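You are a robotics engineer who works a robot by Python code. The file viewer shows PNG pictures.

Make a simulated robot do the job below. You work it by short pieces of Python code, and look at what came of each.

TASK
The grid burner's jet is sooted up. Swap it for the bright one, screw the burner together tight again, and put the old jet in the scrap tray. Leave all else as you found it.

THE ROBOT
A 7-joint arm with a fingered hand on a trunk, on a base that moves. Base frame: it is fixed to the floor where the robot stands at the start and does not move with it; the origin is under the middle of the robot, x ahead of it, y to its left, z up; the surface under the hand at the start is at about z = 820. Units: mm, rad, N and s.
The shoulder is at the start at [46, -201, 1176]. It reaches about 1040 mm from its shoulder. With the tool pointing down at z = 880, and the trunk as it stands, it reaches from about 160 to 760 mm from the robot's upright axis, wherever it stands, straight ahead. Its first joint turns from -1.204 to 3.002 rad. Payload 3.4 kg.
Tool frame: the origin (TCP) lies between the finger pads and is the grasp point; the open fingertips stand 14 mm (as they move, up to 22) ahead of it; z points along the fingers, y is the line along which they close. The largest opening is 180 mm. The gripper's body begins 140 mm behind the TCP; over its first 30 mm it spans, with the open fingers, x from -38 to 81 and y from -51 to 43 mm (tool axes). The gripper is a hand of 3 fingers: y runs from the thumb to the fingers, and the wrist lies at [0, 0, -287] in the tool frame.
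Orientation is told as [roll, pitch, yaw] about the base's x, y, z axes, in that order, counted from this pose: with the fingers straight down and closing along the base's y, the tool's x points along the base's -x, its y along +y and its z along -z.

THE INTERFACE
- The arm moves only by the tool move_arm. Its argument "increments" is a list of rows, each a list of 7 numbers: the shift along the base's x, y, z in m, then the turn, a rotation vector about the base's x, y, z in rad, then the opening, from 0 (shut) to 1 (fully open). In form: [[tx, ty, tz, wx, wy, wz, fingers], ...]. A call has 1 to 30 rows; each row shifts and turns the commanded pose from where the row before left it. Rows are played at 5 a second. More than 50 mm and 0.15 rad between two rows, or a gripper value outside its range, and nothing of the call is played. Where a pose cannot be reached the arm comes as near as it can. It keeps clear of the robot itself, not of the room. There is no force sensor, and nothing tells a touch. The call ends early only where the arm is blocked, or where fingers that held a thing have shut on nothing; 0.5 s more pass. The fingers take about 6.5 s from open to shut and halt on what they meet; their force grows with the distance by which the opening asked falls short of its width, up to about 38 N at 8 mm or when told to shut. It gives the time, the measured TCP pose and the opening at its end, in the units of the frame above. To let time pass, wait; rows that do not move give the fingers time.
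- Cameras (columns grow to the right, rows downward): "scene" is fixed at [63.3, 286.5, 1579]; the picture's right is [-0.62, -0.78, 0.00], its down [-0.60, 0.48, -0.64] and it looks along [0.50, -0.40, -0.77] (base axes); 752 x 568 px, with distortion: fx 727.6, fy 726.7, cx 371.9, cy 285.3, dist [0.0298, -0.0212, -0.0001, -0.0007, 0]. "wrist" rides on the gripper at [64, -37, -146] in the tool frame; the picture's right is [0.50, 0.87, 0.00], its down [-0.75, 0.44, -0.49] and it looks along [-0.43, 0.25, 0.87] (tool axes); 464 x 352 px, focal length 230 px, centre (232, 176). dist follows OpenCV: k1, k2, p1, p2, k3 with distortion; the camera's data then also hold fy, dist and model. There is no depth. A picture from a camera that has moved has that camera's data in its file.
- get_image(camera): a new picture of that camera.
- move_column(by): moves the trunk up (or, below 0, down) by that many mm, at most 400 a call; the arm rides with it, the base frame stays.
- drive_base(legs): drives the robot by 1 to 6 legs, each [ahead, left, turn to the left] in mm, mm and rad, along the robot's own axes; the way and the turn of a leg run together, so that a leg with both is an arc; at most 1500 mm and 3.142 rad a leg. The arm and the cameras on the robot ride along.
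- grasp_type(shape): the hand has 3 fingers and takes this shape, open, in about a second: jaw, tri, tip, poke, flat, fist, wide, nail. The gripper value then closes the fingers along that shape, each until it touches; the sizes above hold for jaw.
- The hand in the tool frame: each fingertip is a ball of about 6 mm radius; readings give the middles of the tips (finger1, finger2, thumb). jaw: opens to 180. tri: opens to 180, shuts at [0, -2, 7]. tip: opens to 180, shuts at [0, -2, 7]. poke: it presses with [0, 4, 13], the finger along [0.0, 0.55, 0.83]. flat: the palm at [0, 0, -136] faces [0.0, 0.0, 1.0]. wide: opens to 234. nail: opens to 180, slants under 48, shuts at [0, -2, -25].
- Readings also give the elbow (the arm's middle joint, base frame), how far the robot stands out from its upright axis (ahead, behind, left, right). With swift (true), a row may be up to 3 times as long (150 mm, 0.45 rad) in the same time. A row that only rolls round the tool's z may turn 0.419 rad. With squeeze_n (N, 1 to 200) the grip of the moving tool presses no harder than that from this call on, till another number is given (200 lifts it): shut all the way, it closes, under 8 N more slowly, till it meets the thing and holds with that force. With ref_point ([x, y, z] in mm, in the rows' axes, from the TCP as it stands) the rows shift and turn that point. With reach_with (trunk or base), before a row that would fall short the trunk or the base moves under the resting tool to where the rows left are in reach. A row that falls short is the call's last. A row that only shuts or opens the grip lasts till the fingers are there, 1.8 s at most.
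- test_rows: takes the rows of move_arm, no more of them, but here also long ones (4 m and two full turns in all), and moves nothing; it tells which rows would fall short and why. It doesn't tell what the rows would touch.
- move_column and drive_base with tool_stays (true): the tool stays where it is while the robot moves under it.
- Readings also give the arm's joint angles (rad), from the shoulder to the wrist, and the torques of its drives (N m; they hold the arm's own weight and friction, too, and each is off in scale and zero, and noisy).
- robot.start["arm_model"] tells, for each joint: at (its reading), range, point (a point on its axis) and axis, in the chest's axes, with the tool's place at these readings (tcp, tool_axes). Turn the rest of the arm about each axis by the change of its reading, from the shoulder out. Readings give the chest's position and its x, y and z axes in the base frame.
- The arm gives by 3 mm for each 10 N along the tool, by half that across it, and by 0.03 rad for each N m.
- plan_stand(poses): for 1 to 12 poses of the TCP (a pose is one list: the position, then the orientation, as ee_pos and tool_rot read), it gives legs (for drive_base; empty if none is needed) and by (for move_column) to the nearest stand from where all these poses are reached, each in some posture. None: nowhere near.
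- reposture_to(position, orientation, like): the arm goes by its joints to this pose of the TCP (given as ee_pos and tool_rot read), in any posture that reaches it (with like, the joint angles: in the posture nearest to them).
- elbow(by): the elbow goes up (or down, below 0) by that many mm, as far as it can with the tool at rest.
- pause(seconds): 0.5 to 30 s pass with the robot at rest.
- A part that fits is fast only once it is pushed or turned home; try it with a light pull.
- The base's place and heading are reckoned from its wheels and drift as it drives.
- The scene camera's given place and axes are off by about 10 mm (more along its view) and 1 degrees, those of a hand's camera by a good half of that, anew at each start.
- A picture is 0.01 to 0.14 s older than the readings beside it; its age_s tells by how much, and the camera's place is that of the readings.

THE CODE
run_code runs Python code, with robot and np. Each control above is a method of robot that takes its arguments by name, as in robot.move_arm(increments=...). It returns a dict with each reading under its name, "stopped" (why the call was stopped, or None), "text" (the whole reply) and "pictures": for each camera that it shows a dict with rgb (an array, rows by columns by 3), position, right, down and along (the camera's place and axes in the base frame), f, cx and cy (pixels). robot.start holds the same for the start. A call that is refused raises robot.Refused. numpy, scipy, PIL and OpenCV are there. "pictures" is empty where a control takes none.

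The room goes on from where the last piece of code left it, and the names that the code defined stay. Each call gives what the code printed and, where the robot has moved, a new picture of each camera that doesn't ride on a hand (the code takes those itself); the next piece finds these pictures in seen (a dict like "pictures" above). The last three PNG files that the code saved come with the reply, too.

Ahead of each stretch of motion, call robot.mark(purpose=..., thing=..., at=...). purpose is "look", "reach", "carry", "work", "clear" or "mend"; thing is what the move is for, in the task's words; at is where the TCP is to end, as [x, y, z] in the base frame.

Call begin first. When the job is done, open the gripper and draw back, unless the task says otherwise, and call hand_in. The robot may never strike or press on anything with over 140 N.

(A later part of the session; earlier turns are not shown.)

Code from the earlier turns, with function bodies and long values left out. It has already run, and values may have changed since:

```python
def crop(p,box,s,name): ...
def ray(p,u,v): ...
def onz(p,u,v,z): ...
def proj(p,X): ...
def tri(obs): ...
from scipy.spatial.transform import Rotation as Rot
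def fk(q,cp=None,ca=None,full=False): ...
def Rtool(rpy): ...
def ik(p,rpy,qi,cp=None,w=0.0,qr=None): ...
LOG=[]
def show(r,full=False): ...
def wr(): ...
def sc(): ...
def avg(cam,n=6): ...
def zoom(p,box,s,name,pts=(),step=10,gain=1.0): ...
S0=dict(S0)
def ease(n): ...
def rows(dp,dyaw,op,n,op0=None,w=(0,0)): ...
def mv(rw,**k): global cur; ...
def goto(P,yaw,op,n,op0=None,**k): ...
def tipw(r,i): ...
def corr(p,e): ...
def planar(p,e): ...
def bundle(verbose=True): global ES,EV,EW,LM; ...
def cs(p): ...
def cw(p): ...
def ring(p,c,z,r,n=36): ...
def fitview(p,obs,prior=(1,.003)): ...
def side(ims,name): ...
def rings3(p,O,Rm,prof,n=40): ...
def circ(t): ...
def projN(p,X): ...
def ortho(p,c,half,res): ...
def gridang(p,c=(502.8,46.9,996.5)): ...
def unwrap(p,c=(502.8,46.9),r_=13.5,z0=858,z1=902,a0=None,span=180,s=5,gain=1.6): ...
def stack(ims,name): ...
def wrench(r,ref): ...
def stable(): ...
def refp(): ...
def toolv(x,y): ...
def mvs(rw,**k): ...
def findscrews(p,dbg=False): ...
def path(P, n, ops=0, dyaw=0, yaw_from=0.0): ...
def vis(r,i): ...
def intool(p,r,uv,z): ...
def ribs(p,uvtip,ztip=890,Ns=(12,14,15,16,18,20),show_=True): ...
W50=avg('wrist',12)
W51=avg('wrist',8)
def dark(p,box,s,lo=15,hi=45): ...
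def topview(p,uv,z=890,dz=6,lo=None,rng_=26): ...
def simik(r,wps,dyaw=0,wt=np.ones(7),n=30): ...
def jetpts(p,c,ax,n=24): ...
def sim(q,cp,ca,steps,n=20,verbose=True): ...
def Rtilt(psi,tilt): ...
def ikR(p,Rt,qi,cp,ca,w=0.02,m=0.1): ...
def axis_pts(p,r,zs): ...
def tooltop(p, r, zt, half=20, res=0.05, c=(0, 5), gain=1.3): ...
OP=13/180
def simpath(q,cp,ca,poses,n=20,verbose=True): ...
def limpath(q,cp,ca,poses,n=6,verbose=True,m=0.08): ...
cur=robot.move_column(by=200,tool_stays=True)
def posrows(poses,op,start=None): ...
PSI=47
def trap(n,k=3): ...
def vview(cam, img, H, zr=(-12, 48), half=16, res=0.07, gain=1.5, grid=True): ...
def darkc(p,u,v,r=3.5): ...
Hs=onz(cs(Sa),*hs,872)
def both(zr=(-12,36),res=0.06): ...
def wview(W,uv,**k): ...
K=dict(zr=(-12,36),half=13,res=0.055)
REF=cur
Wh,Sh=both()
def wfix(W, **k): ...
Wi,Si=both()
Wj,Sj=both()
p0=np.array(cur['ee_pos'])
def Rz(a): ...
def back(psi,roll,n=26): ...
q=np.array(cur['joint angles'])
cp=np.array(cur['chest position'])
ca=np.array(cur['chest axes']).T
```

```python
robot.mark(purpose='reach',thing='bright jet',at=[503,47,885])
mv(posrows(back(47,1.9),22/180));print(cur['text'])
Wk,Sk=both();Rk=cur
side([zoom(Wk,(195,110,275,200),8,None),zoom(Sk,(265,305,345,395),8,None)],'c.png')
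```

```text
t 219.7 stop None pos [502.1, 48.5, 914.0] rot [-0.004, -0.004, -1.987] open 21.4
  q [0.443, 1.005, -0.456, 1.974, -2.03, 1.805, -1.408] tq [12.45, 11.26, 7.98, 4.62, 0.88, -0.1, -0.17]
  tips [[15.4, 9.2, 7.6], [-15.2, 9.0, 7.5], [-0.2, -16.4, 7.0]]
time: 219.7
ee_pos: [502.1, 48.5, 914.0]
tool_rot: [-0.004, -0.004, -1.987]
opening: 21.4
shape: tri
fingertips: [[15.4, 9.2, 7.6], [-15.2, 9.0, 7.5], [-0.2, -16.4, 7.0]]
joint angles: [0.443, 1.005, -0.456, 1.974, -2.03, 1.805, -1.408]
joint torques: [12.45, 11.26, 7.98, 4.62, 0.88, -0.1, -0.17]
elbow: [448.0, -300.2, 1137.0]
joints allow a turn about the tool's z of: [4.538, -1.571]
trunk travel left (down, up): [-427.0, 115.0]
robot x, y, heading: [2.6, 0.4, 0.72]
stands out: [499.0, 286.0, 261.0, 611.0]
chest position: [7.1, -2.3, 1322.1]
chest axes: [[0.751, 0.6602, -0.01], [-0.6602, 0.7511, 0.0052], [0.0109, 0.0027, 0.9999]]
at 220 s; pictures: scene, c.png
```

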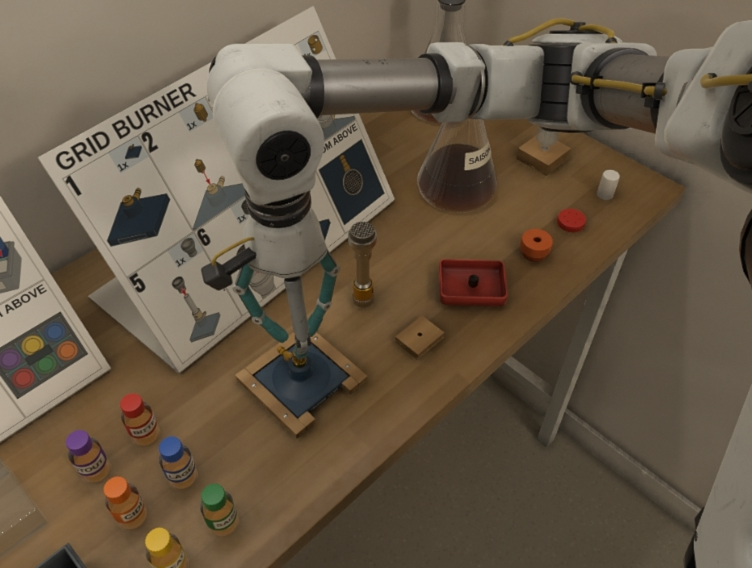

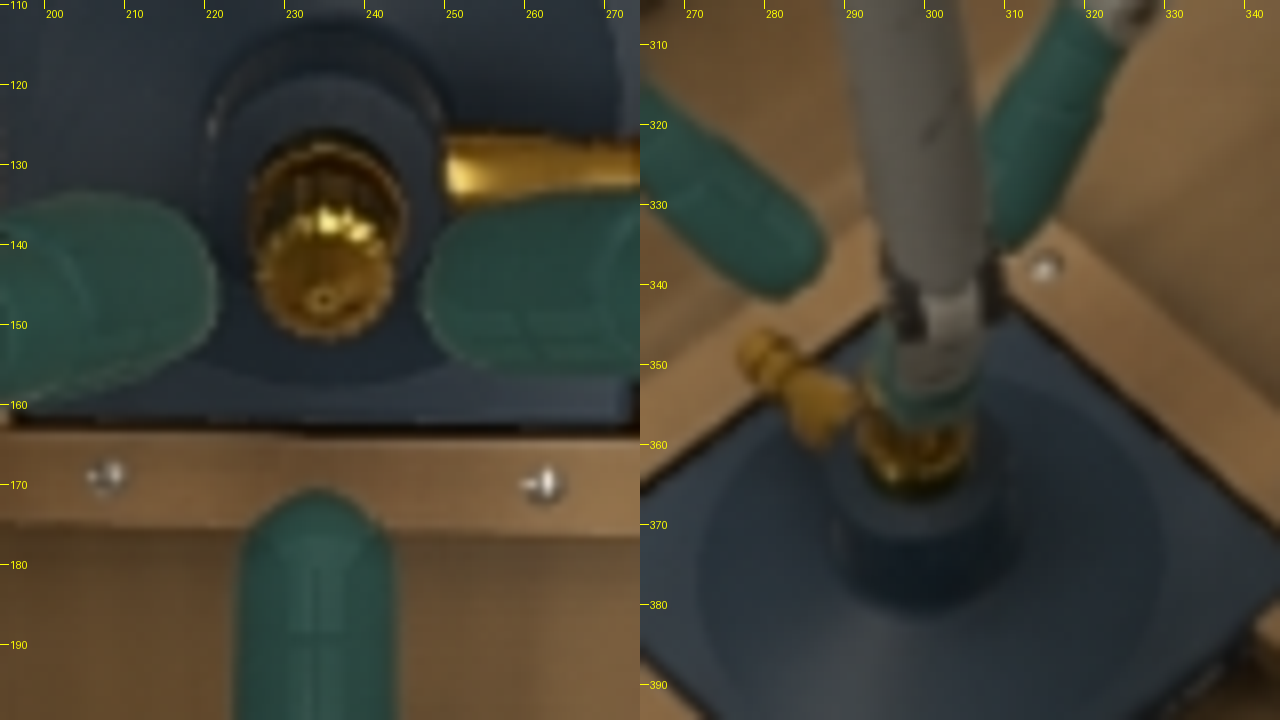

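```python
c=cs(S0)
for b,t in (((457,181),(472,79)),((441,100),(452,3))):
    B=onz(c,*b,824.5);o,d=ray(c,*t);T=o+d*(np.linalg.norm(B[:2]-o[:2])/np.linalg.norm(d[:2]));print('flask',B.round(),T.round())
print(intool(Wk,Rk,(234.9,146.8),892.2))
for nm in ('W50','W51'):
    W=globals()[nm];print(nm,np.round(W['position'],1))
side([zoom(W50,(205,125,265,195),8,None),zoom(W51,(205,125,265,195),8,None)],'c.png')
# where the well-centred tip pixel lies in the tool frame
cam=cw(Wk);Rt=Rtool(Rk['tool_rot'])
for zt in (883,):
    print(intool(Wk,Rk,(234.8,165.3),Rk['ee_pos'][2]+7))
```

```text
flask [ 654. -358.  824.] [ 652. -360. 1010.]
flask [ 830. -483.  824.] [ 827. -485. 1005.]
(array([-0.26619495,  1.23589608, 21.79646999]), array([503.00776089,  47.71236243, 892.2       ]))
W50 [ 444.3    1.2 1030.2]
W51 [ 443.     2.3 1028.8]
(array([-1.53306247,  2.01196777, -7.00202758]), array([503.35732075,  46.29867547, 921.        ]))
at 220 s; pictures: c.png
```

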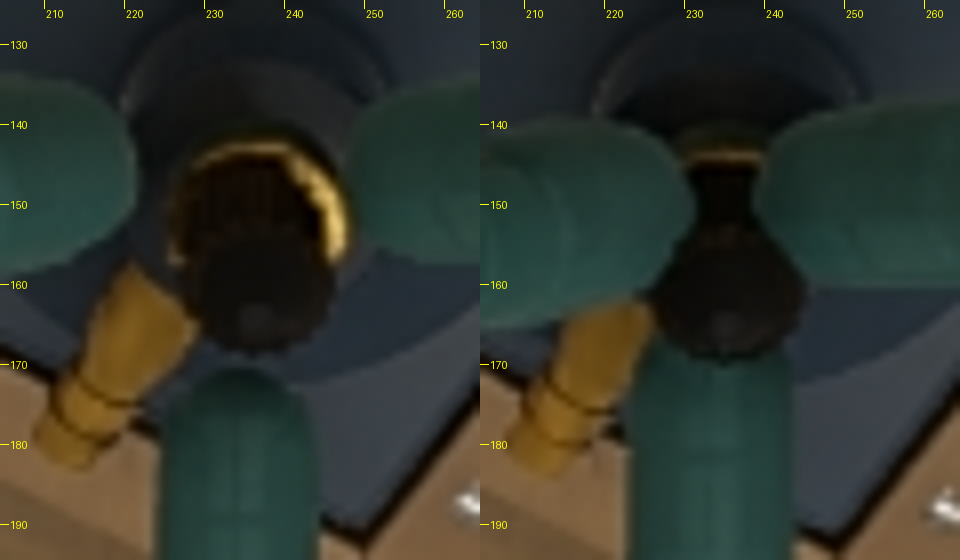

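```python
mv(rows([-0.2,0.7,-29.5],0,22,7,w=(0,0)))
Wl,Sl=both();Rl=cur
side([zoom(Wl,(205,125,265,195),9,None,pts=[(234.8,165.3)]),zoom(Sl,(270,320,330,390),9,None,pts=[proj(cs(Sl),tipw(cur,i)) for i in range(3)])],'c.png')
```

```text
t 221.5 stop None pos [503.7, 48.7, 884.5] rot [-0.004, -0.004, -1.987] open 21.4
  q [0.408, 0.997, -0.482, 1.944, -2.07, 1.747, -1.424] tq [12.13, 11.17, 7.28, 4.65, 0.76, -0.11, -0.25]
  tips [[15.4, 9.2, 7.6], [-15.2, 9.0, 7.5], [-0.2, -16.4, 7.0]]
at 222 s; pictures: scene, c.png
```

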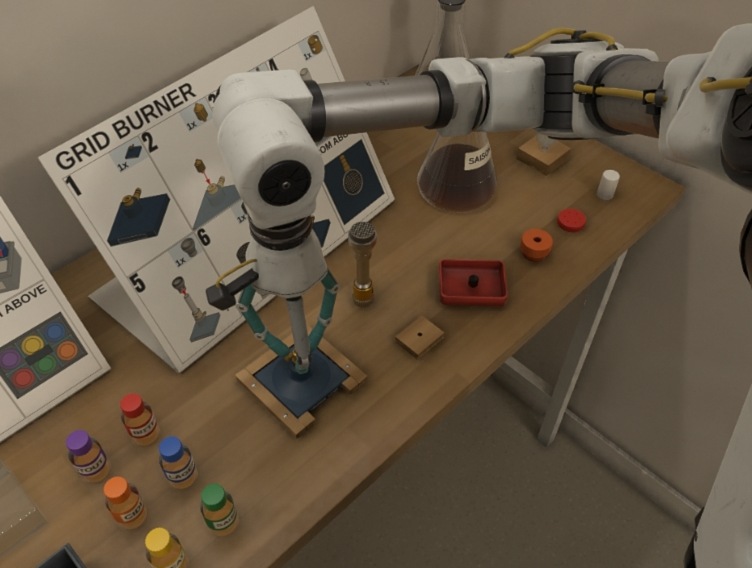

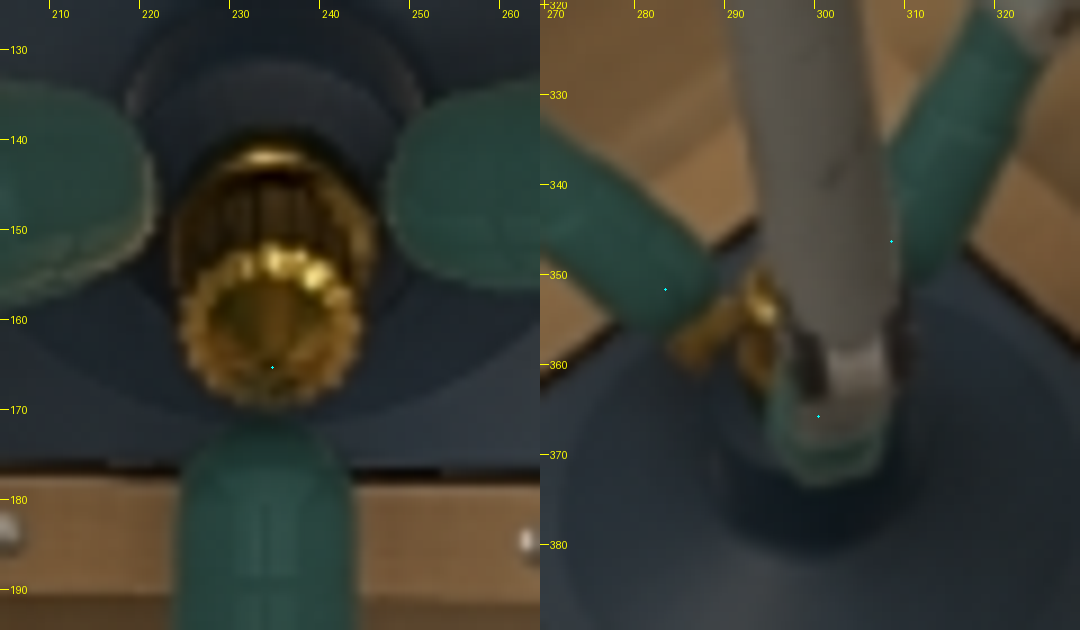

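```python
REF=cur
robot.mark(purpose='work',thing='bright jet (screw it in)',at=[503,47.5,883])
mv([[0,0,0,0,0,0,0]],squeeze_n=7.5);stable()
Wm,Sm=both();Rm=cur
side([zoom(Wl,(205,125,265,195),8,None,pts=[(234.8,165.3)]),zoom(Wm,(205,125,265,195),8,None,pts=[(234.8,165.3)]),zoom(W51,(205,125,265,195),8,None,pts=[(234.8,165.3)])],'c.png')
```

```text
t 222.8 stop None pos [503.6, 48.5, 884.0] rot [-0.004, -0.004, -1.987] open 9.8
  q [0.407, 0.997, -0.482, 1.944, -2.07, 1.745, -1.424] tq [13.38, 11.06, 8.15, 4.88, 0.72, -0.14, -0.19]
  tips [[10.2, 4.6, 6.5], [-8.0, 5.0, 7.2], [-0.7, -9.9, 7.4]]
   circ [1.  0.2] 10.2 [  26.  152. -100.] gaps [126. 126. 108.] wrench [ 0.39  0.86  2.21 -0.22 -0.05 -0.06]
at 223 s; pictures: scene, c.png
```

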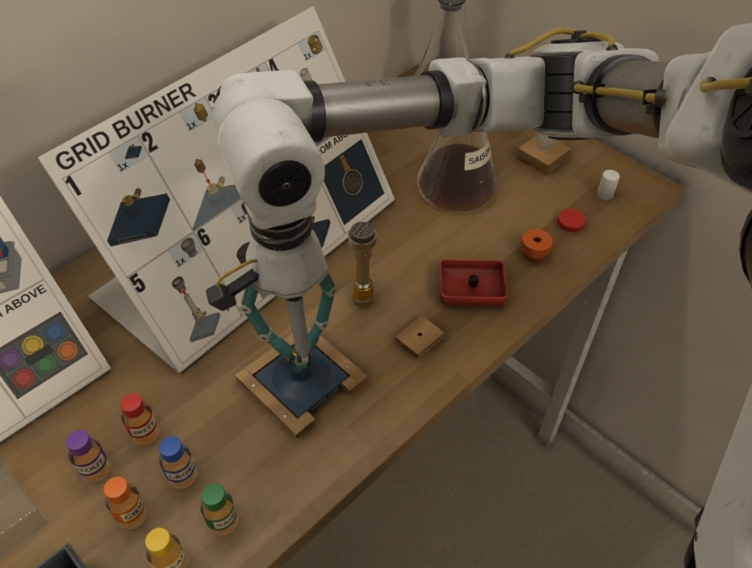

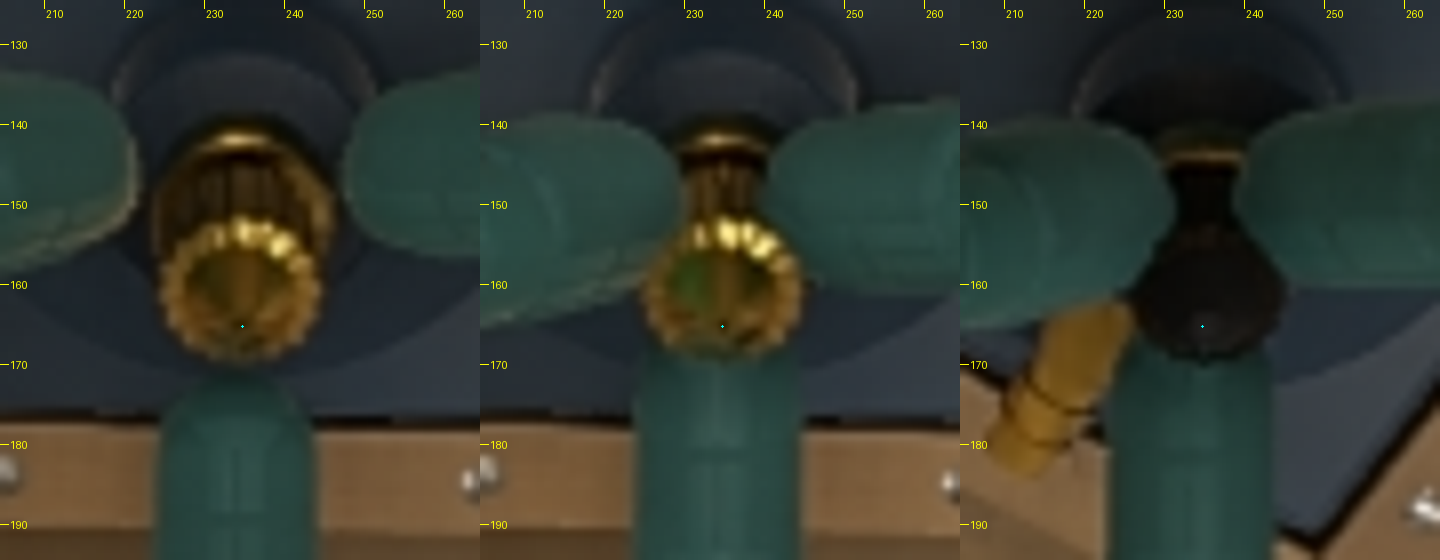

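```python
BX=(205,125,265,195)
def jz(W): return zoom(W,BX,8,None,pts=[(234.8,165.3)])
mvs(rows([0,0,-0.8],-2.1,0,9),ref_point=toolv(0.2,0.7));ok=stable();Wn=avg('wrist');print(cur['elbow'])
if ok:
    mvs(rows([0,0,-0.3],-2.2,0,9),ref_point=toolv(0.2,0.7));stable();print(cur['elbow'])
Wo=avg('wrist');Ro=cur
side([jz(Wm),jz(Wn),jz(Wo)],'c.png')
```

```text
t 225.2 stop None pos [503.3, 48.4, 884.0] rot [0.0, -0.004, 2.198] open 8.3
  q [0.375, 0.97, -0.428, 1.948, -2.093, 1.772, 0.654] tq [12.95, 11.81, 7.42, 4.16, 0.42, -0.15, -0.17]
  tips [[10.3, 6.3, 7.3], [-9.0, 4.3, 8.4], [-0.7, -9.9, 7.4]]
   circ [1.1 0.7] 10.8 [  31.  160. -100.] gaps [131. 129. 100.] wrench [ 1.37 -0.09  0.06 -0.04  0.06 -0.08]
[436.3, -298.4, 1118.6]
t 227.6 stop None pos [503.8, 46.4, 883.2] rot [0.002, 0.0, -0.007] open 9.6
  q [0.323, 0.916, -0.337, 1.955, -2.145, 1.833, 2.82] tq [11.97, 10.98, 7.35, 5.53, 0.83, 0.41, -0.14]
  tips [[8.5, 6.1, 7.3], [-10.6, 4.8, 6.7], [-0.7, -9.9, 7.4]]
   circ [-0.7  0.8] 10.7 [ 30. 158. -90.] gaps [120. 128. 112.] wrench [-2.07 -0.57  1.77 -0.28 -0.42 -0.11]
[426.2, -292.8, 1098.5]
at 228 s; pictures: scene, c.png
```

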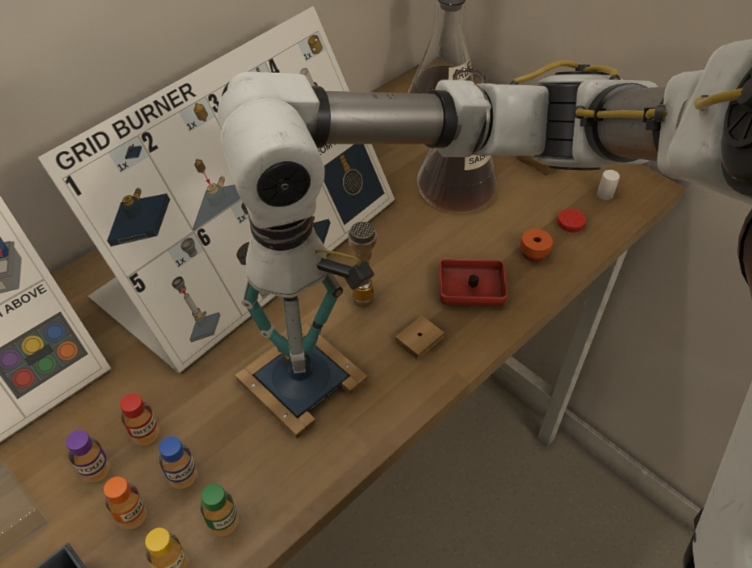

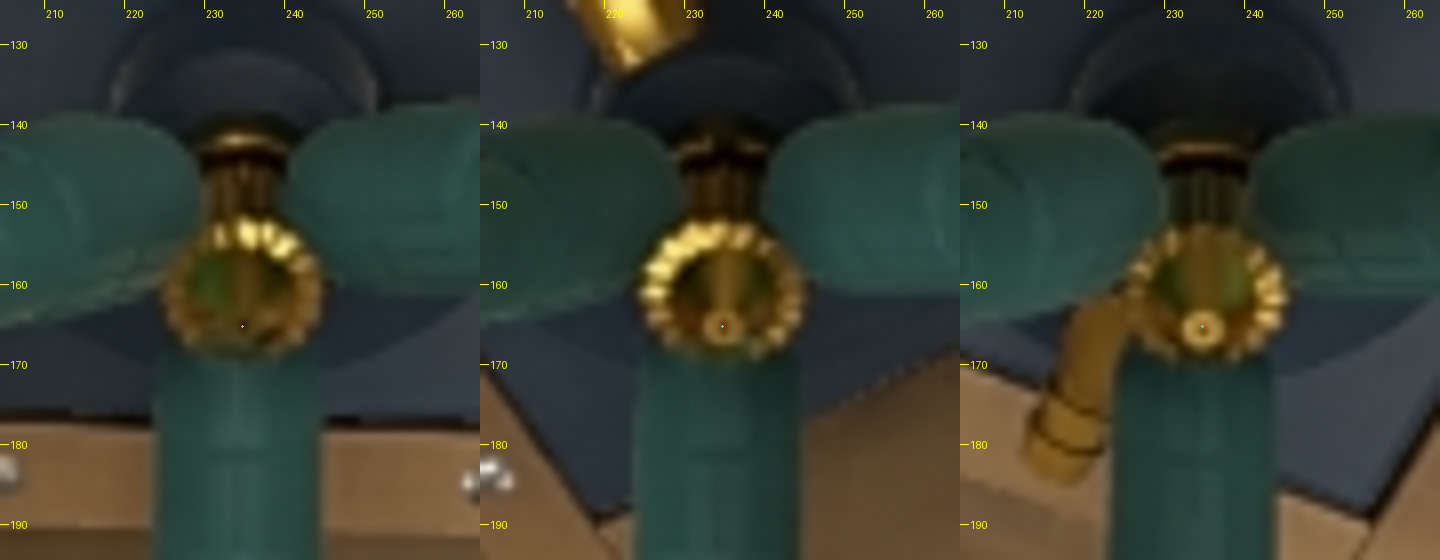

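```python
TURN=4.3
mvs([[0,0,0,0,0,0,22/180]]+rows([0,0,0],5.6,22,17),ref_point=toolv(0.2,0.7));print(cur['elbow'])
Wp=avg('wrist');Rp=cur
side([jz(Wl),jz(Wp)],'c.png')
```

```text
t 232.6 stop None pos [503.1, 47.4, 884.4] rot [-0.001, 0.002, -0.687] open 22.1
  q [0.759, 1.164, -0.969, 1.936, -1.911, 1.518, -2.618] tq [13.72, 9.51, 8.04, 3.54, 0.9, -0.01, -0.24]
  tips [[15.5, 8.6, 7.0], [-15.1, 8.4, 7.4], [-0.5, -17.2, 6.7]]
[476.8, -304.7, 1202.6]
at 233 s; pictures: scene, c.png
```

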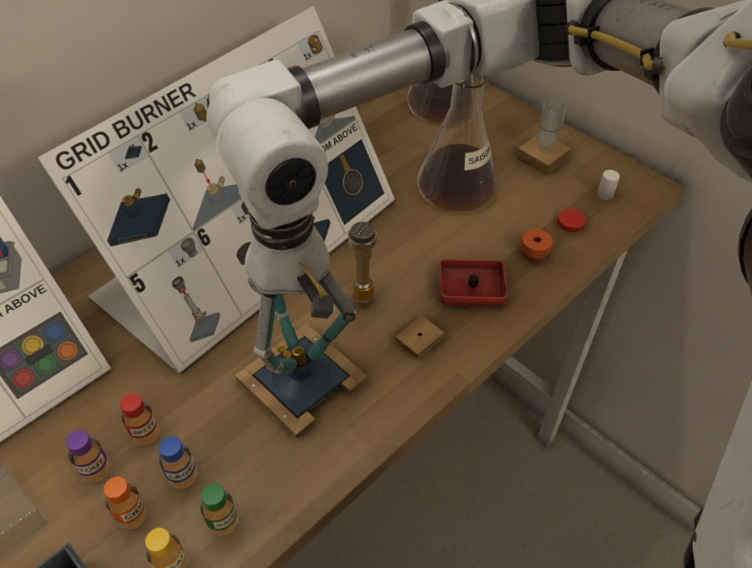

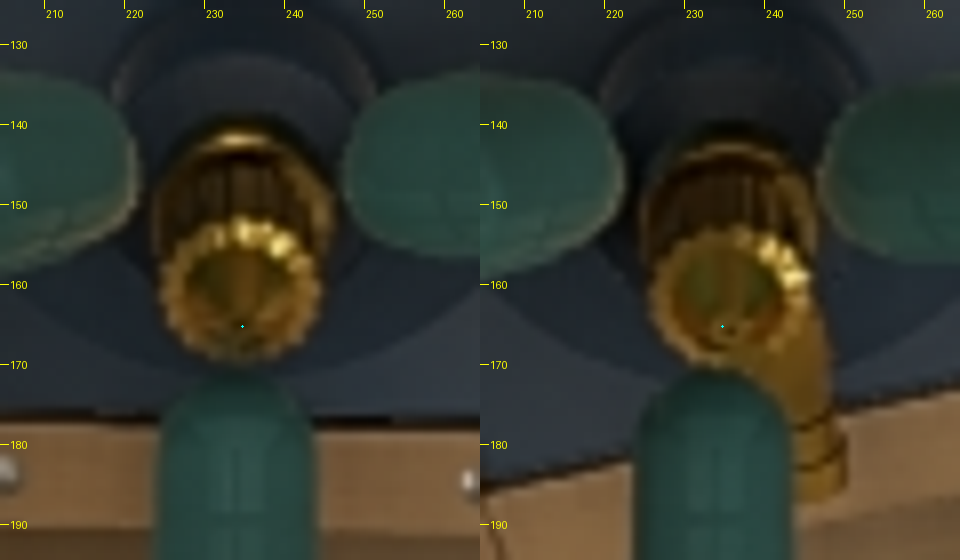

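```python
def jstroke(a,dz,sq=7.5):
    global REF
    REF=cur
    mv([[0,0,0,0,0,0,0]],squeeze_n=sq)
    A=avg('wrist')
    if not stable(): return A,A,False
    mvs(rows([0,0,dz],-a,0,max(4,int(a/0.31))),ref_point=toolv(0.2,0.7));ok=stable();print(cur['elbow'])
    return A,avg('wrist'),ok
Wq,Wr,ok=jstroke(5.6,-0.7);TURN+=5.6
side([jz(Wo),jz(Wq),jz(Wr)],'c.png')
```

```text
t 233.6 stop None pos [503.2, 47.3, 884.0] rot [-0.003, 0.004, -0.688] open 12.0
  q [0.759, 1.164, -0.969, 1.936, -1.911, 1.52, -2.616] tq [13.22, 9.01, 8.4, 3.36, 0.8, -0.2, -0.23]
  tips [[9.5, 5.4, 6.9], [-10.3, 4.4, 6.8], [-0.3, -8.9, 6.6]]
   circ [-0.2  1.6] 10.5 [ 22. 164. -90.] gaps [112. 142. 106.] wrench [ 0.37  1.   -0.77 -0.09  0.03 -0.01]
t 237.7 stop None pos [504.2, 47.2, 883.0] rot [0.002, 0.0, -0.002] open 9.5
  q [0.33, 0.929, -0.356, 1.955, -2.135, 1.815, 2.827] tq [12.25, 10.61, 7.43, 4.88, 0.62, 0.05, -0.19]
  tips [[9.5, 5.4, 6.9], [-10.3, 4.4, 6.8], [0.0, -9.3, 6.7]]
   circ [-0.2  1.3] 10.6 [ 23. 163. -89.] gaps [112. 140. 108.] wrench [-2.24 -2.32 -0.62  0.45 -0.86 -0.05]
[426.3, -294.6, 1103.6]
at 238 s; pictures: scene, c.png
```

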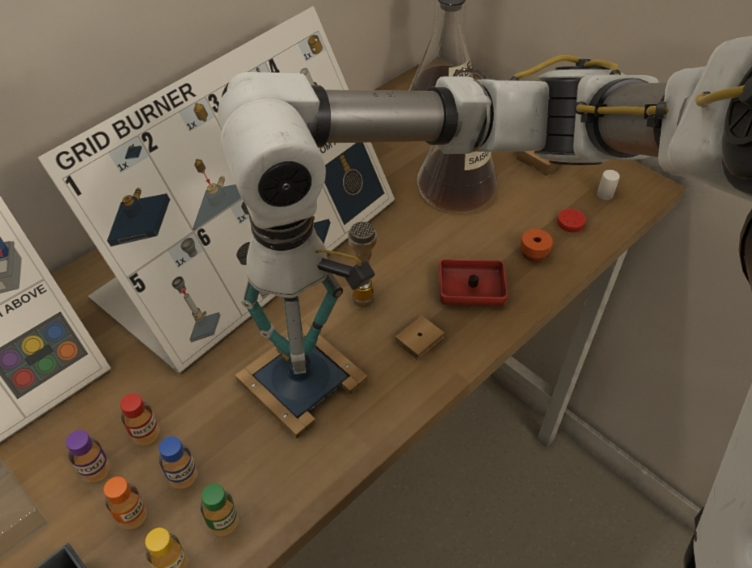

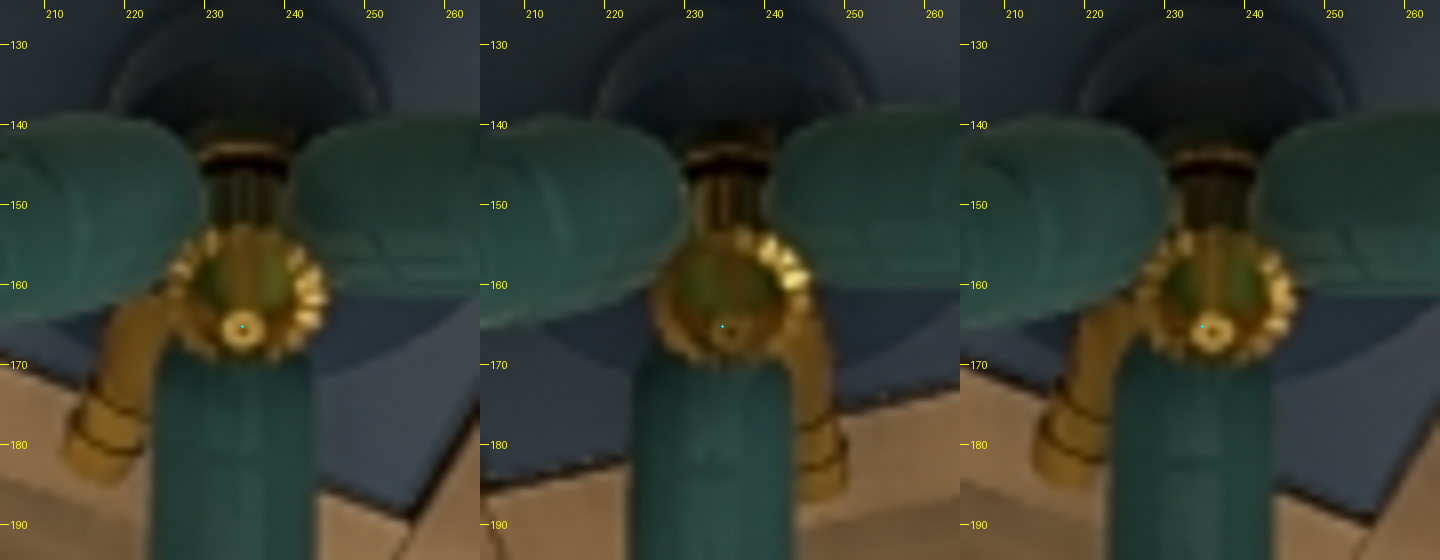

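```python
from scipy.ndimage import map_coordinates
def jh(W):
    g=W['rgb'][...,0].astype(float)
    # tip ring
    best=None;th=np.linspace(0,2*np.pi,24,endpoint=False)
    for u in np.arange(232,238.5,.05):
        for v in np.arange(163,168.5,.05):
            f=lambda r:map_coordinates(g,[v+r*np.sin(th)*.9,u+r*np.cos(th)],order=1).mean()
            s=f(1.6)-f(3.1)
            if best is None or s>best[0]:best=(s,u,v)
    s,u,v=best
    vs=np.arange(139,148,.02);pr=np.mean([map_coordinates(g,[vs+k*k/20,0*vs+u+k],order=3) for k in (-3,-2,-1,0,1,2,3)],0)
    w=np.clip(pr-(pr.max()*.7+pr.min()*.3),0,None)*(abs(vs-vs[pr.argmax()])<2);a=(w*vs).sum()/w.sum()
    return round(s),round(u,2),round(v,2),round(a,2),round(v-a,2)
for W in (Wn,Wo,Wr): print(jh(W))
```

```text
(50, np.float64(234.8), np.float64(165.55), np.float64(147.12), np.float64(18.43))
(78, np.float64(234.7), np.float64(165.7), np.float64(142.82), np.float64(22.88))
(72, np.float64(236.2), np.float64(166.05), np.float64(143.66), np.float64(22.39))
at 238 s; pictures: none, as the robot has not moved
```

```python
mvs([[0,0,0,0,0,0,22/180]]+rows([-0.3,0.4,0],5.6,22,17),ref_point=toolv(0.2,0.7));print(cur['elbow'])
Ws0=avg('wrist');h=jh(Ws0);print(h)
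side([jz(Wp),jz(Ws0)],'c.png')
```

```text
t 242.7 stop None pos [503.7, 46.7, 883.1] rot [-0.001, 0.0, -0.688] open 21.2
  q [0.764, 1.164, -0.979, 1.934, -1.913, 1.515, -2.616] tq [13.57, 9.05, 8.22, 3.13, 0.83, -0.06, -0.23]
  tips [[15.1, 9.2, 8.4], [-14.8, 8.7, 7.7], [0.0, -17.2, 6.9]]
[476.5, -307.5, 1206.5]
(20, np.float64(237.4), np.float64(164.6), np.float64(142.67), np.float64(21.93))
at 243 s; pictures: scene, c.png
```

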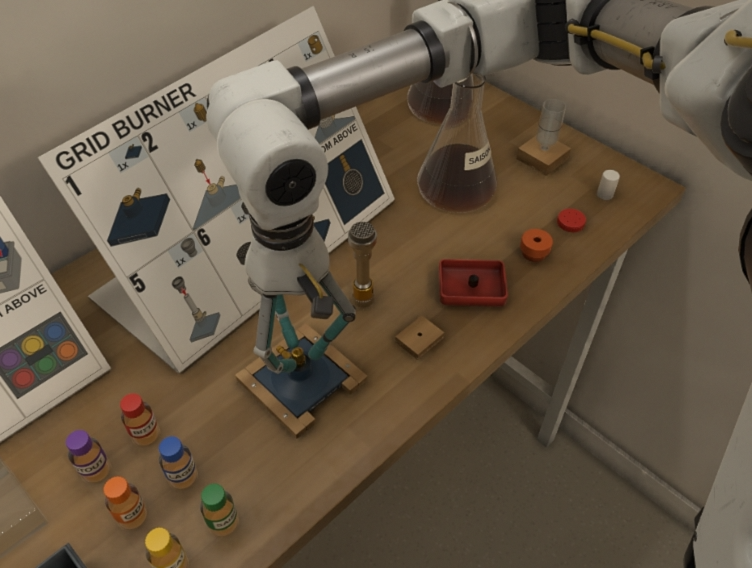

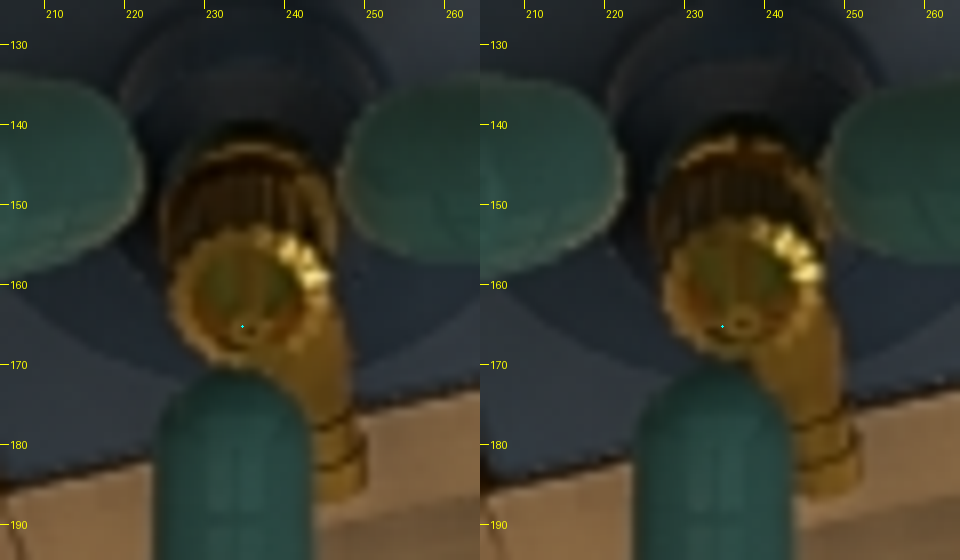

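```python
def recen(u,v,u0=234.8,v0=165.5,g=0.9):
    s=g*((u-u0)*0.69*np.array([0.5,0.87])+(v-v0)*0.78*np.array([-0.87,0.5]));return np.array(toolv(*s))
def jstroke(a,dz,sq=7.5,d=None):
    global REF
    REF=cur
    mv(([[*map(float,d/1000),0,0,0,22/180]] if d is not None else [])+[[0,0,0,0,0,0,0]],squeeze_n=sq)
    A=avg('wrist')
    if not stable(): return A,A,False
    mvs(rows([0,0,dz],-a,0,max(4,int(a/0.31))),ref_point=toolv(0.2,0.7));ok=stable();print(cur['elbow'])
    return A,avg('wrist'),ok
d=recen(h[1],h[2]);print(d)
Wq,Wt,ok=jstroke(5.6,-0.7,d=d);TURN+=5.6
print(jh(Wq),jh(Wt))
side([jz(Wr),jz(Wq),jz(Wt)],'c.png')
```

```text
[-0.35689829  1.70278271  0.        ]
t 244.1 stop None pos [502.6, 49.0, 883.2] rot [-0.002, -0.001, -0.689] open 10.4
  q [0.766, 1.157, -0.981, 1.934, -1.916, 1.52, -2.609] tq [13.16, 9.29, 8.12, 4.12, 1.21, -0.01, -0.2]
  tips [[7.4, 5.3, 7.2], [-9.7, 6.0, 7.0], [0.0, -10.6, 6.3]]
   circ [-1.4 -0.3] 10.4 [ 32. 143. -82.] gaps [114. 111. 135.] wrench [-1.87 -1.21  1.11  0.32 -0.21 -0.03]
t 248.3 stop None pos [503.4, 47.8, 884.0] rot [-0.001, 0.0, -0.004] open 9.6
  q [0.335, 0.92, -0.356, 1.951, -2.142, 1.826, 2.826] tq [12.55, 10.72, 7.38, 5.42, 0.86, 0.2, -0.2]
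  tips [[8.8, 5.9, 6.4], [-10.1, 4.7, 6.3], [-0.8, -10.6, 6.9]]
   circ [-0.3  0.2] 10.8 [ 32. 155. -93.] gaps [125. 123. 112.] wrench [-3.87 -3.39  1.46  0.58 -1.12 -0.02]
[425.6, -290.7, 1101.5]
(35, np.float64(234.0), np.float64(166.3), np.float64(143.78), np.float64(22.52)) (85, np.float64(233.7), np.float64(165.6), np.float64(143.72), np.float64(21.88))
at 248 s; pictures: scene, c.png
```

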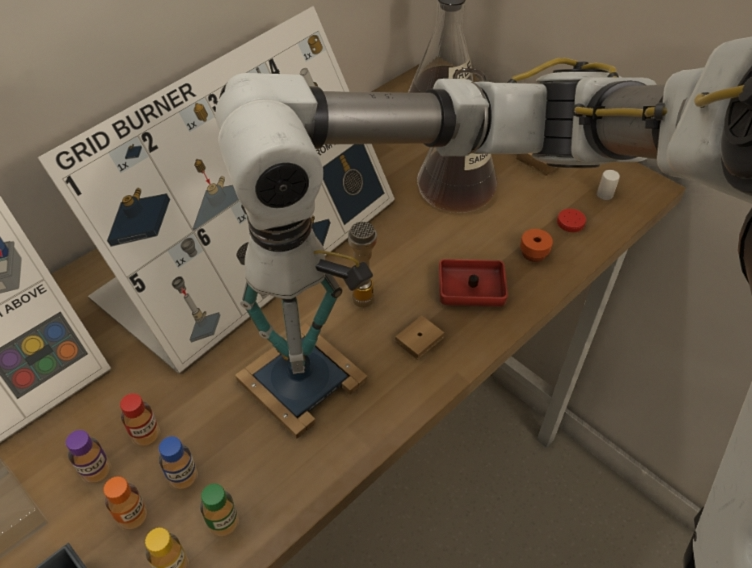

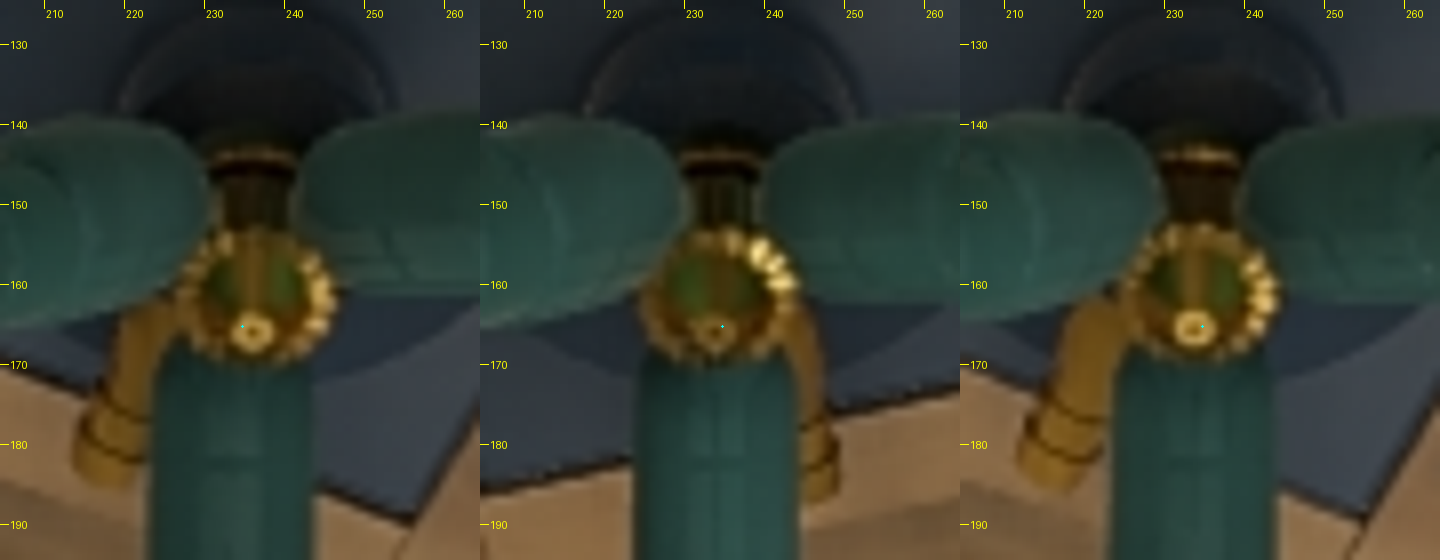

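```python
mvs([[0,0,0,0,0,0,22/180]]+rows([0.2,-0.3,0],5.6,22,17),ref_point=toolv(0.2,0.7));print(cur['elbow'])
Ws1=avg('wrist');h=jh(Ws1);print(h)
side([jz(Ws0),jz(Ws1)],'c.png')
def ribph(W,c=None):
    s,u,v,a,_=jh(W);g=W['rgb'][...,0].astype(float);th=np.linspace(0,2*np.pi,320,endpoint=False)
    # the shoulder's rim, laid on its plane
    cam=cw(W);T=onz(cam,u,v,cam['position'][2]-139.5);C=T-[0,0,6.2]
    e1=np.array(cam['right']).copy();e1[2]=0;e1/=np.linalg.norm(e1);e2=np.cross([0,0,1],e1)
    pr=[]
    for r in (5.9,6.2,6.5):
        uv=projN(cam,C+r*(np.cos(th)[:,None]*e1+np.sin(th)[:,None]*e2));pr.append(np.log(10+map_coordinates(g,[uv[:,1],uv[:,0]],order=3)))
    z=(np.mean(pr,0)*np.exp(-16j*th)).mean();return round(abs(z),3),round(-np.degrees(np.angle(z))/16,1)
for W in (Wn,Wo,Wr,Wq,Wt): print(ribph(W))
```

```text
t 253.4 stop None pos [503.0, 48.0, 884.1] rot [-0.003, 0.001, -0.688] open 21.2
  q [0.77, 1.157, -0.983, 1.93, -1.915, 1.52, -2.615] tq [13.85, 8.46, 8.03, 3.58, 0.84, 0.03, -0.16]
  tips [[15.2, 8.6, 8.1], [-15.1, 8.6, 8.3], [-0.7, -17.6, 7.0]]
[475.0, -300.3, 1203.9]
(24, np.float64(234.4), np.float64(166.0), np.float64(144.21), np.float64(21.79))
(np.float64(0.025), np.float64(1.5))
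(np.float64(0.037), np.float64(-0.6))
(np.float64(0.031), np.float64(-3.4))
(np.float64(0.025), np.float64(-9.7))
(np.float64(0.029), np.float64(-7.0))
at 253 s; pictures: scene, c.png
```

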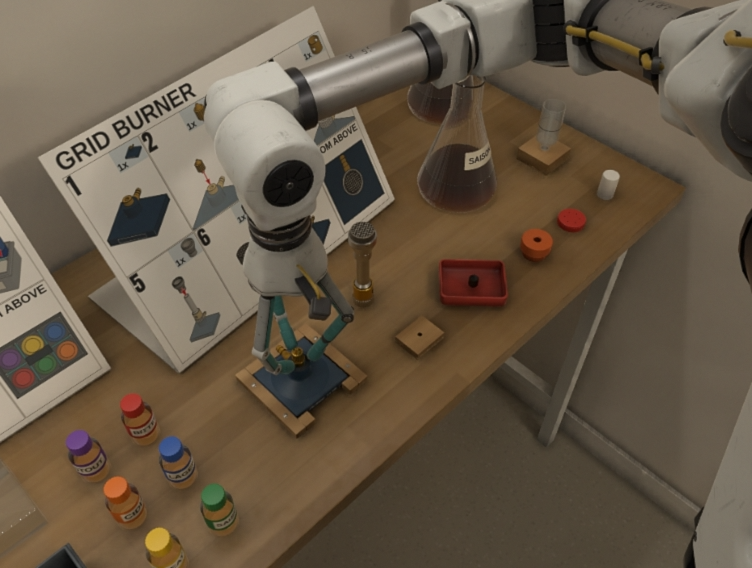

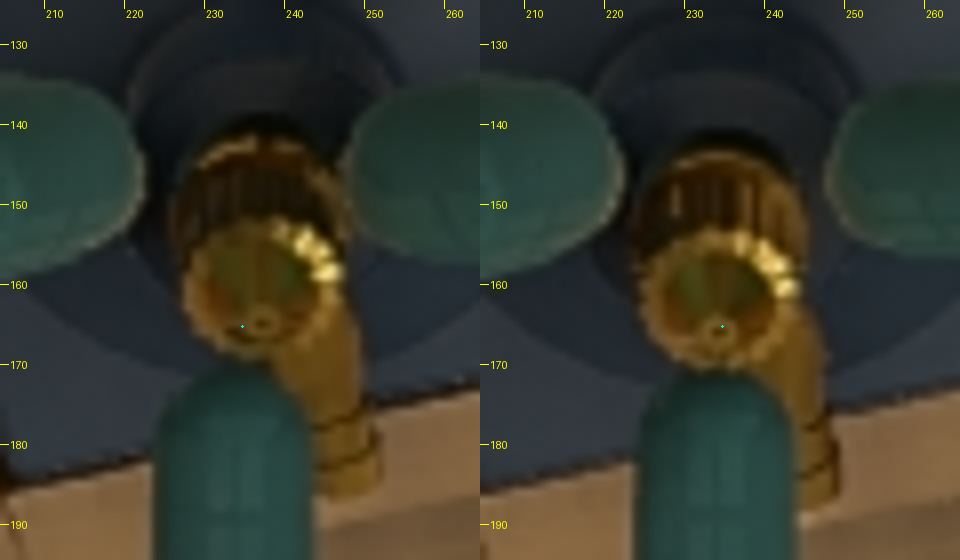

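```python
Wq,Wu,ok=jstroke(2.0,-0.4,sq=7.9);TURN+=2.0
ph=[ribph(Wq),ribph(Wu)];print(ph);ims=[Wq,Wu]
def dph(a,b): return (b[1]-a[1]+11.25)%22.5-11.25
if ok and abs(dph(*ph[-2:]))<4 and cur['joint torques'][6]<-0.1:
  for k in range(4):
    mvs(rows([0,0,-0.06],-0.55,0,3),ref_point=toolv(0.2,0.7));TURN+=0.55;ok=stable()
    W=avg('wrist');ims.append(W);ph.append(ribph(W));print('   TURN',round(TURN,2),ph[-1],jh(W))
    if not ok or abs(dph(*ph[-2:]))>4 or cur['joint torques'][6]>-0.08: break
side([zoom(W,(215,135,255,180),7,None) for W in ims[-5:]],'c.png')
```

```text
t 254.8 stop None pos [501.9, 50.1, 882.7] rot [-0.003, 0.001, -0.69] open 9.6
  q [0.77, 1.157, -0.983, 1.932, -1.915, 1.52, -2.609] tq [13.62, 8.78, 8.44, 3.84, 0.92, -0.11, -0.19]
  tips [[9.5, 4.8, 6.8], [-11.1, 6.0, 7.3], [0.1, -10.4, 6.7]]
   circ [-1.1  0.8] 11.3 [ 21. 153. -84.] gaps [105. 132. 123.] wrench [-0.07 -0.56  0.61  0.28  0.    0.03]
t 256.6 stop None pos [503.5, 48.5, 883.3] rot [-0.006, -0.003, -2.69] open 9.3
  q [0.644, 1.126, -0.824, 1.934, -1.95, 1.571, -0.639] tq [12.03, 8.48, 7.19, 4.83, 1.32, 0.02, -0.17]
  tips [[10.0, 4.6, 7.3], [-9.7, 6.7, 7.3], [0.1, -7.8, 7.1]]
   circ [-0.2  2.6] 10.4 [ 11. 157. -88.] gaps [ 99. 146. 115.] wrench [-2.91 -1.65 -0.82  0.53 -0.3   0.01]
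[468.8, -304.0, 1185.1]
[(np.float64(0.024), np.float64(8.7)), (np.float64(0.012), np.float64(1.1))]
at 257 s; pictures: scene, c.png
```

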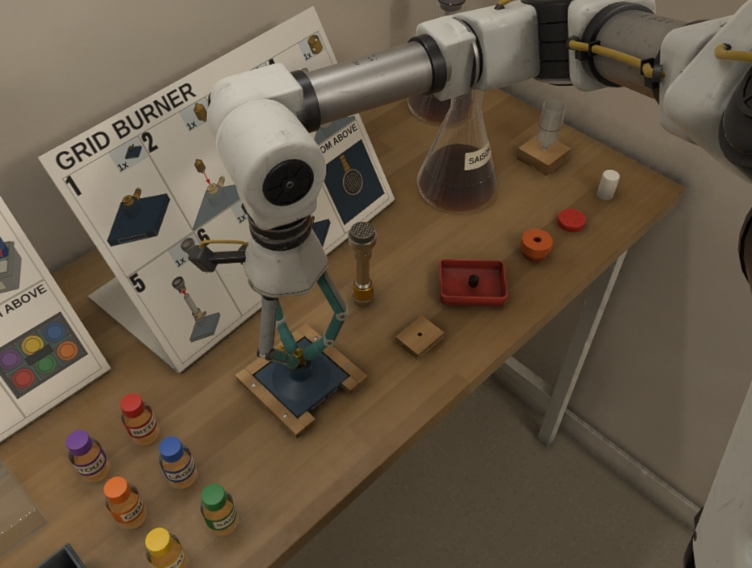

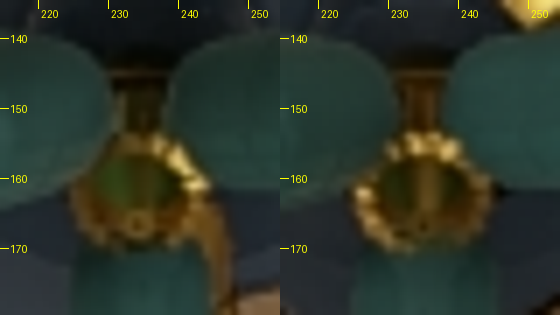

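```python
Wu=avg('wrist',10);print(jh(Wu),ribph(Wu),ribph(Ws1))
side([zoom(W,(212,132,258,182),10,None,gain=1.3,pts=[(234.8,165.3)]) for W in (Ws1,Wq,Wu)],'c.png')
print([r['joint torques'][6] for r in LOG[-14:]])
```

```text
(19, np.float64(235.8), np.float64(163.0), np.float64(145.19), np.float64(17.81)) (np.float64(0.012), np.float64(1.2)) (np.float64(0.035), np.float64(10.4))
[-0.17, -0.25, -0.19, -0.17, -0.14, -0.24, -0.23, -0.19, -0.23, -0.2, -0.2, -0.16, -0.19, -0.17]
at 257 s; pictures: c.png
```

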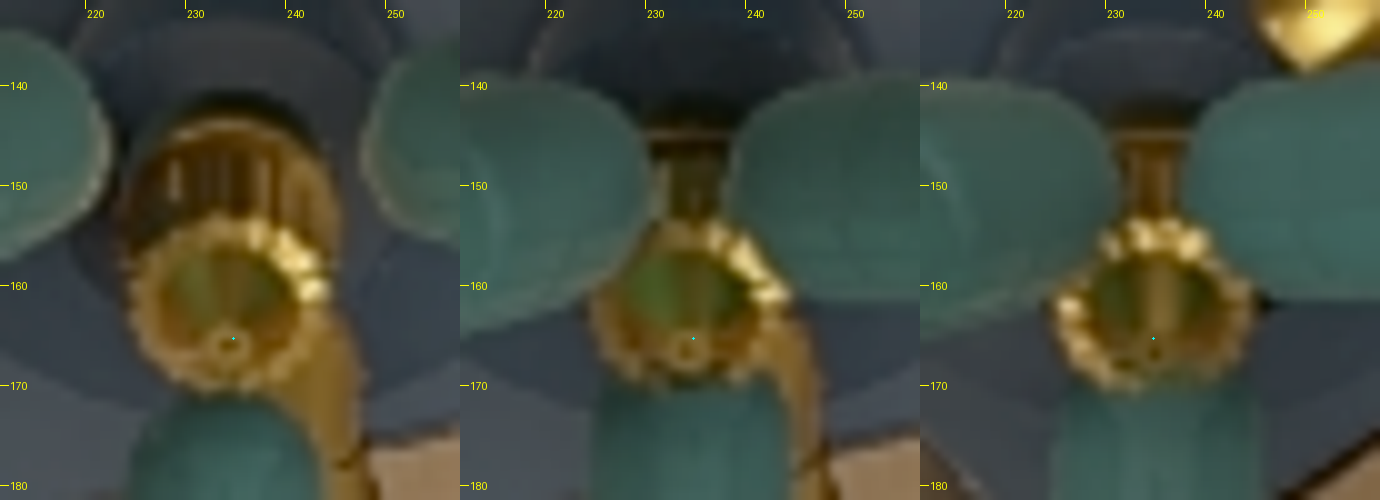

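```python
def jh(W):
    g=W['rgb'][...,0].astype(float);best=None;th=np.linspace(0,2*np.pi,24,endpoint=False)
    for u in np.arange(232,238.5,.07):
        for v in np.arange(164.2,168.5,.07):
            f=lambda r:map_coordinates(g,[v+r*np.sin(th)*.9,u+r*np.cos(th)],order=1).mean()
            s=f(1.6)-0.4*f(3.1)-0.6*f(0.3)
            if best is None or s>best[0]:best=(s,u,v)
    s,u,v=best
    vs=np.arange(v-24.5,v-20,.02);pr=np.mean([map_coordinates(g,[vs+k*k/20,0*vs+u+k],order=3) for k in (-3,-2,-1,0,1,2,3)],0)
    w=np.clip(pr-(pr.max()*.7+pr.min()*.3),0,None);a=(w*vs).sum()/w.sum()
    return [round(float(x),2) for x in (s,u,v,a,v-a)]
for W in (Ws1,Wq,Wu): print(jh(W),ribph(W))
ph=[ribph(Wq),ribph(Wu)];ims=[Wq,Wu];h=jh(Wu)
if abs(dph(*ph[-2:]))<5:
  for k in range(4):
    d=recen(h[1],h[2],g=0.7)+[0,0,-0.7 if k==0 else -0.1]
    mvs(rows(d,-0.5,0,5),ref_point=toolv(0.2,0.7));TURN+=0.5;ok=stable()
    W=avg('wrist');h=jh(W);ims.append(W);ph.append(ribph(W));print('   TURN',round(TURN,2),ph[-1],h)
    if not ok or abs(dph(*ph[-2:]))>3.5 or cur['joint torques'][6]>-0.08: break
side([zoom(W,(215,135,255,180),7,None,gain=1.3) for W in ims[-5:]],'c.png')
```

```text
[23.47, 234.38, 166.09, 144.21, 21.88] (np.float64(0.034), np.float64(10.6))
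[19.81, 234.17, 166.65, 144.76, 21.89] (np.float64(0.021), np.float64(9.0))
[16.96, 232.0, 168.05, 146.16, 21.89] (np.float64(0.016), np.float64(10.5))
t 258.2 stop None pos [502.9, 48.8, 883.8] rot [-0.003, -0.006, 3.093] open 8.9
  q [0.592, 1.103, -0.75, 1.939, -1.972, 1.606, -0.147] tq [10.49, 7.66, 5.29, 5.04, 2.24, 0.14, -0.17]
  tips [[9.8, 5.7, 6.8], [-9.1, 6.1, 7.5], [-0.6, -10.1, 7.2]]
   circ [0.2 0.7] 10.8 [ 28. 150. -94.] gaps [122. 122. 116.] wrench [-5.48 -2.19 -3.08  0.74 -0.    0.01]
   TURN 18.0 (np.float64(0.009), np.float64(-0.3)) [8.16, 232.0, 168.26, 144.52, 23.74]
at 258 s; pictures: scene, c.png
```

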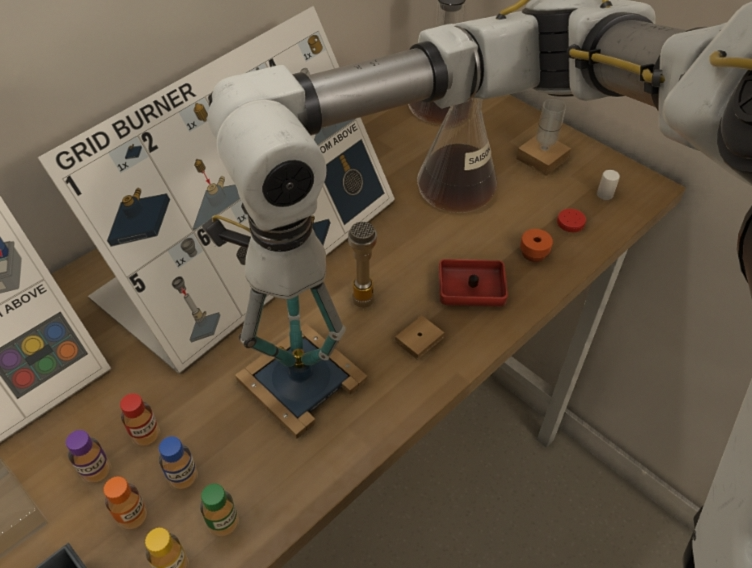

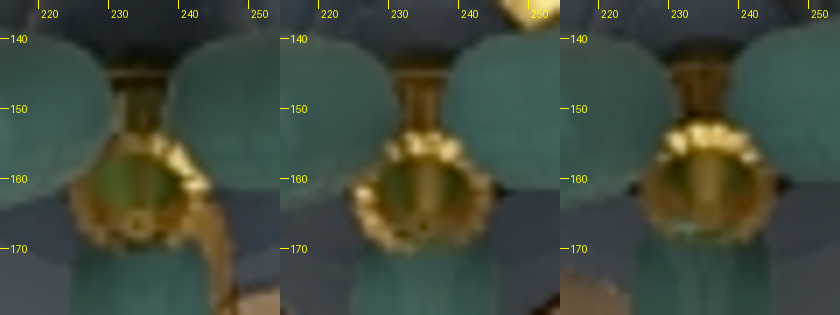

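```python
ims=ims[-1:];S_a=avg('scene');REF=cur
for k in range(2):
    mvs(rows([0,0,-0.15],-0.58,0,5),ref_point=toolv(0.2,0.7));TURN+=0.58;ok=stable()
    ims.append(avg('wrist'))
    if not ok or cur['joint torques'][6]>-0.09: break
print(TURN)
side([zoom(W,(212,132,258,182),10,None,gain=1.1,step=5) for W in ims[-3:]],'c.png')
```

```text
t 259.6 stop None pos [502.7, 49.0, 881.9] rot [0.002, 0.0, 2.515] open 10.6
  q [0.552, 1.084, -0.696, 1.943, -1.995, 1.635, 0.422] tq [11.46, 7.28, 7.05, 5.74, 1.99, -0.43, -0.13]
  tips [[9.8, 4.0, 6.2], [-9.1, 6.1, 7.5], [-0.6, -10.1, 7.2]]
   circ [-0.2  0.5] 10.6 [ 20. 148. -92.] gaps [112. 128. 120.] wrench [ 0.51  1.72  2.17  0.   -0.31 -0.04]
t 261.3 stop None pos [503.2, 49.3, 881.6] rot [-0.003, -0.002, 1.936] open 11.1
  q [0.506, 1.065, -0.634, 1.946, -2.018, 1.662, 0.988] tq [11.76, 9.43, 7.33, 5.08, 1.53, -0.19, -0.09]
  tips [[9.8, 2.3, 6.7], [-8.9, 5.5, 6.9], [0.0, -9.4, 6.4]]
   circ [-0.1  0.6] 10.0 [  9. 151. -89.] gaps [ 98. 142. 120.] wrench [ 2.48 -1.06  2.79  0.39 -0.22 -0.08]
19.159999999999997
at 261 s; pictures: scene, c.png
```

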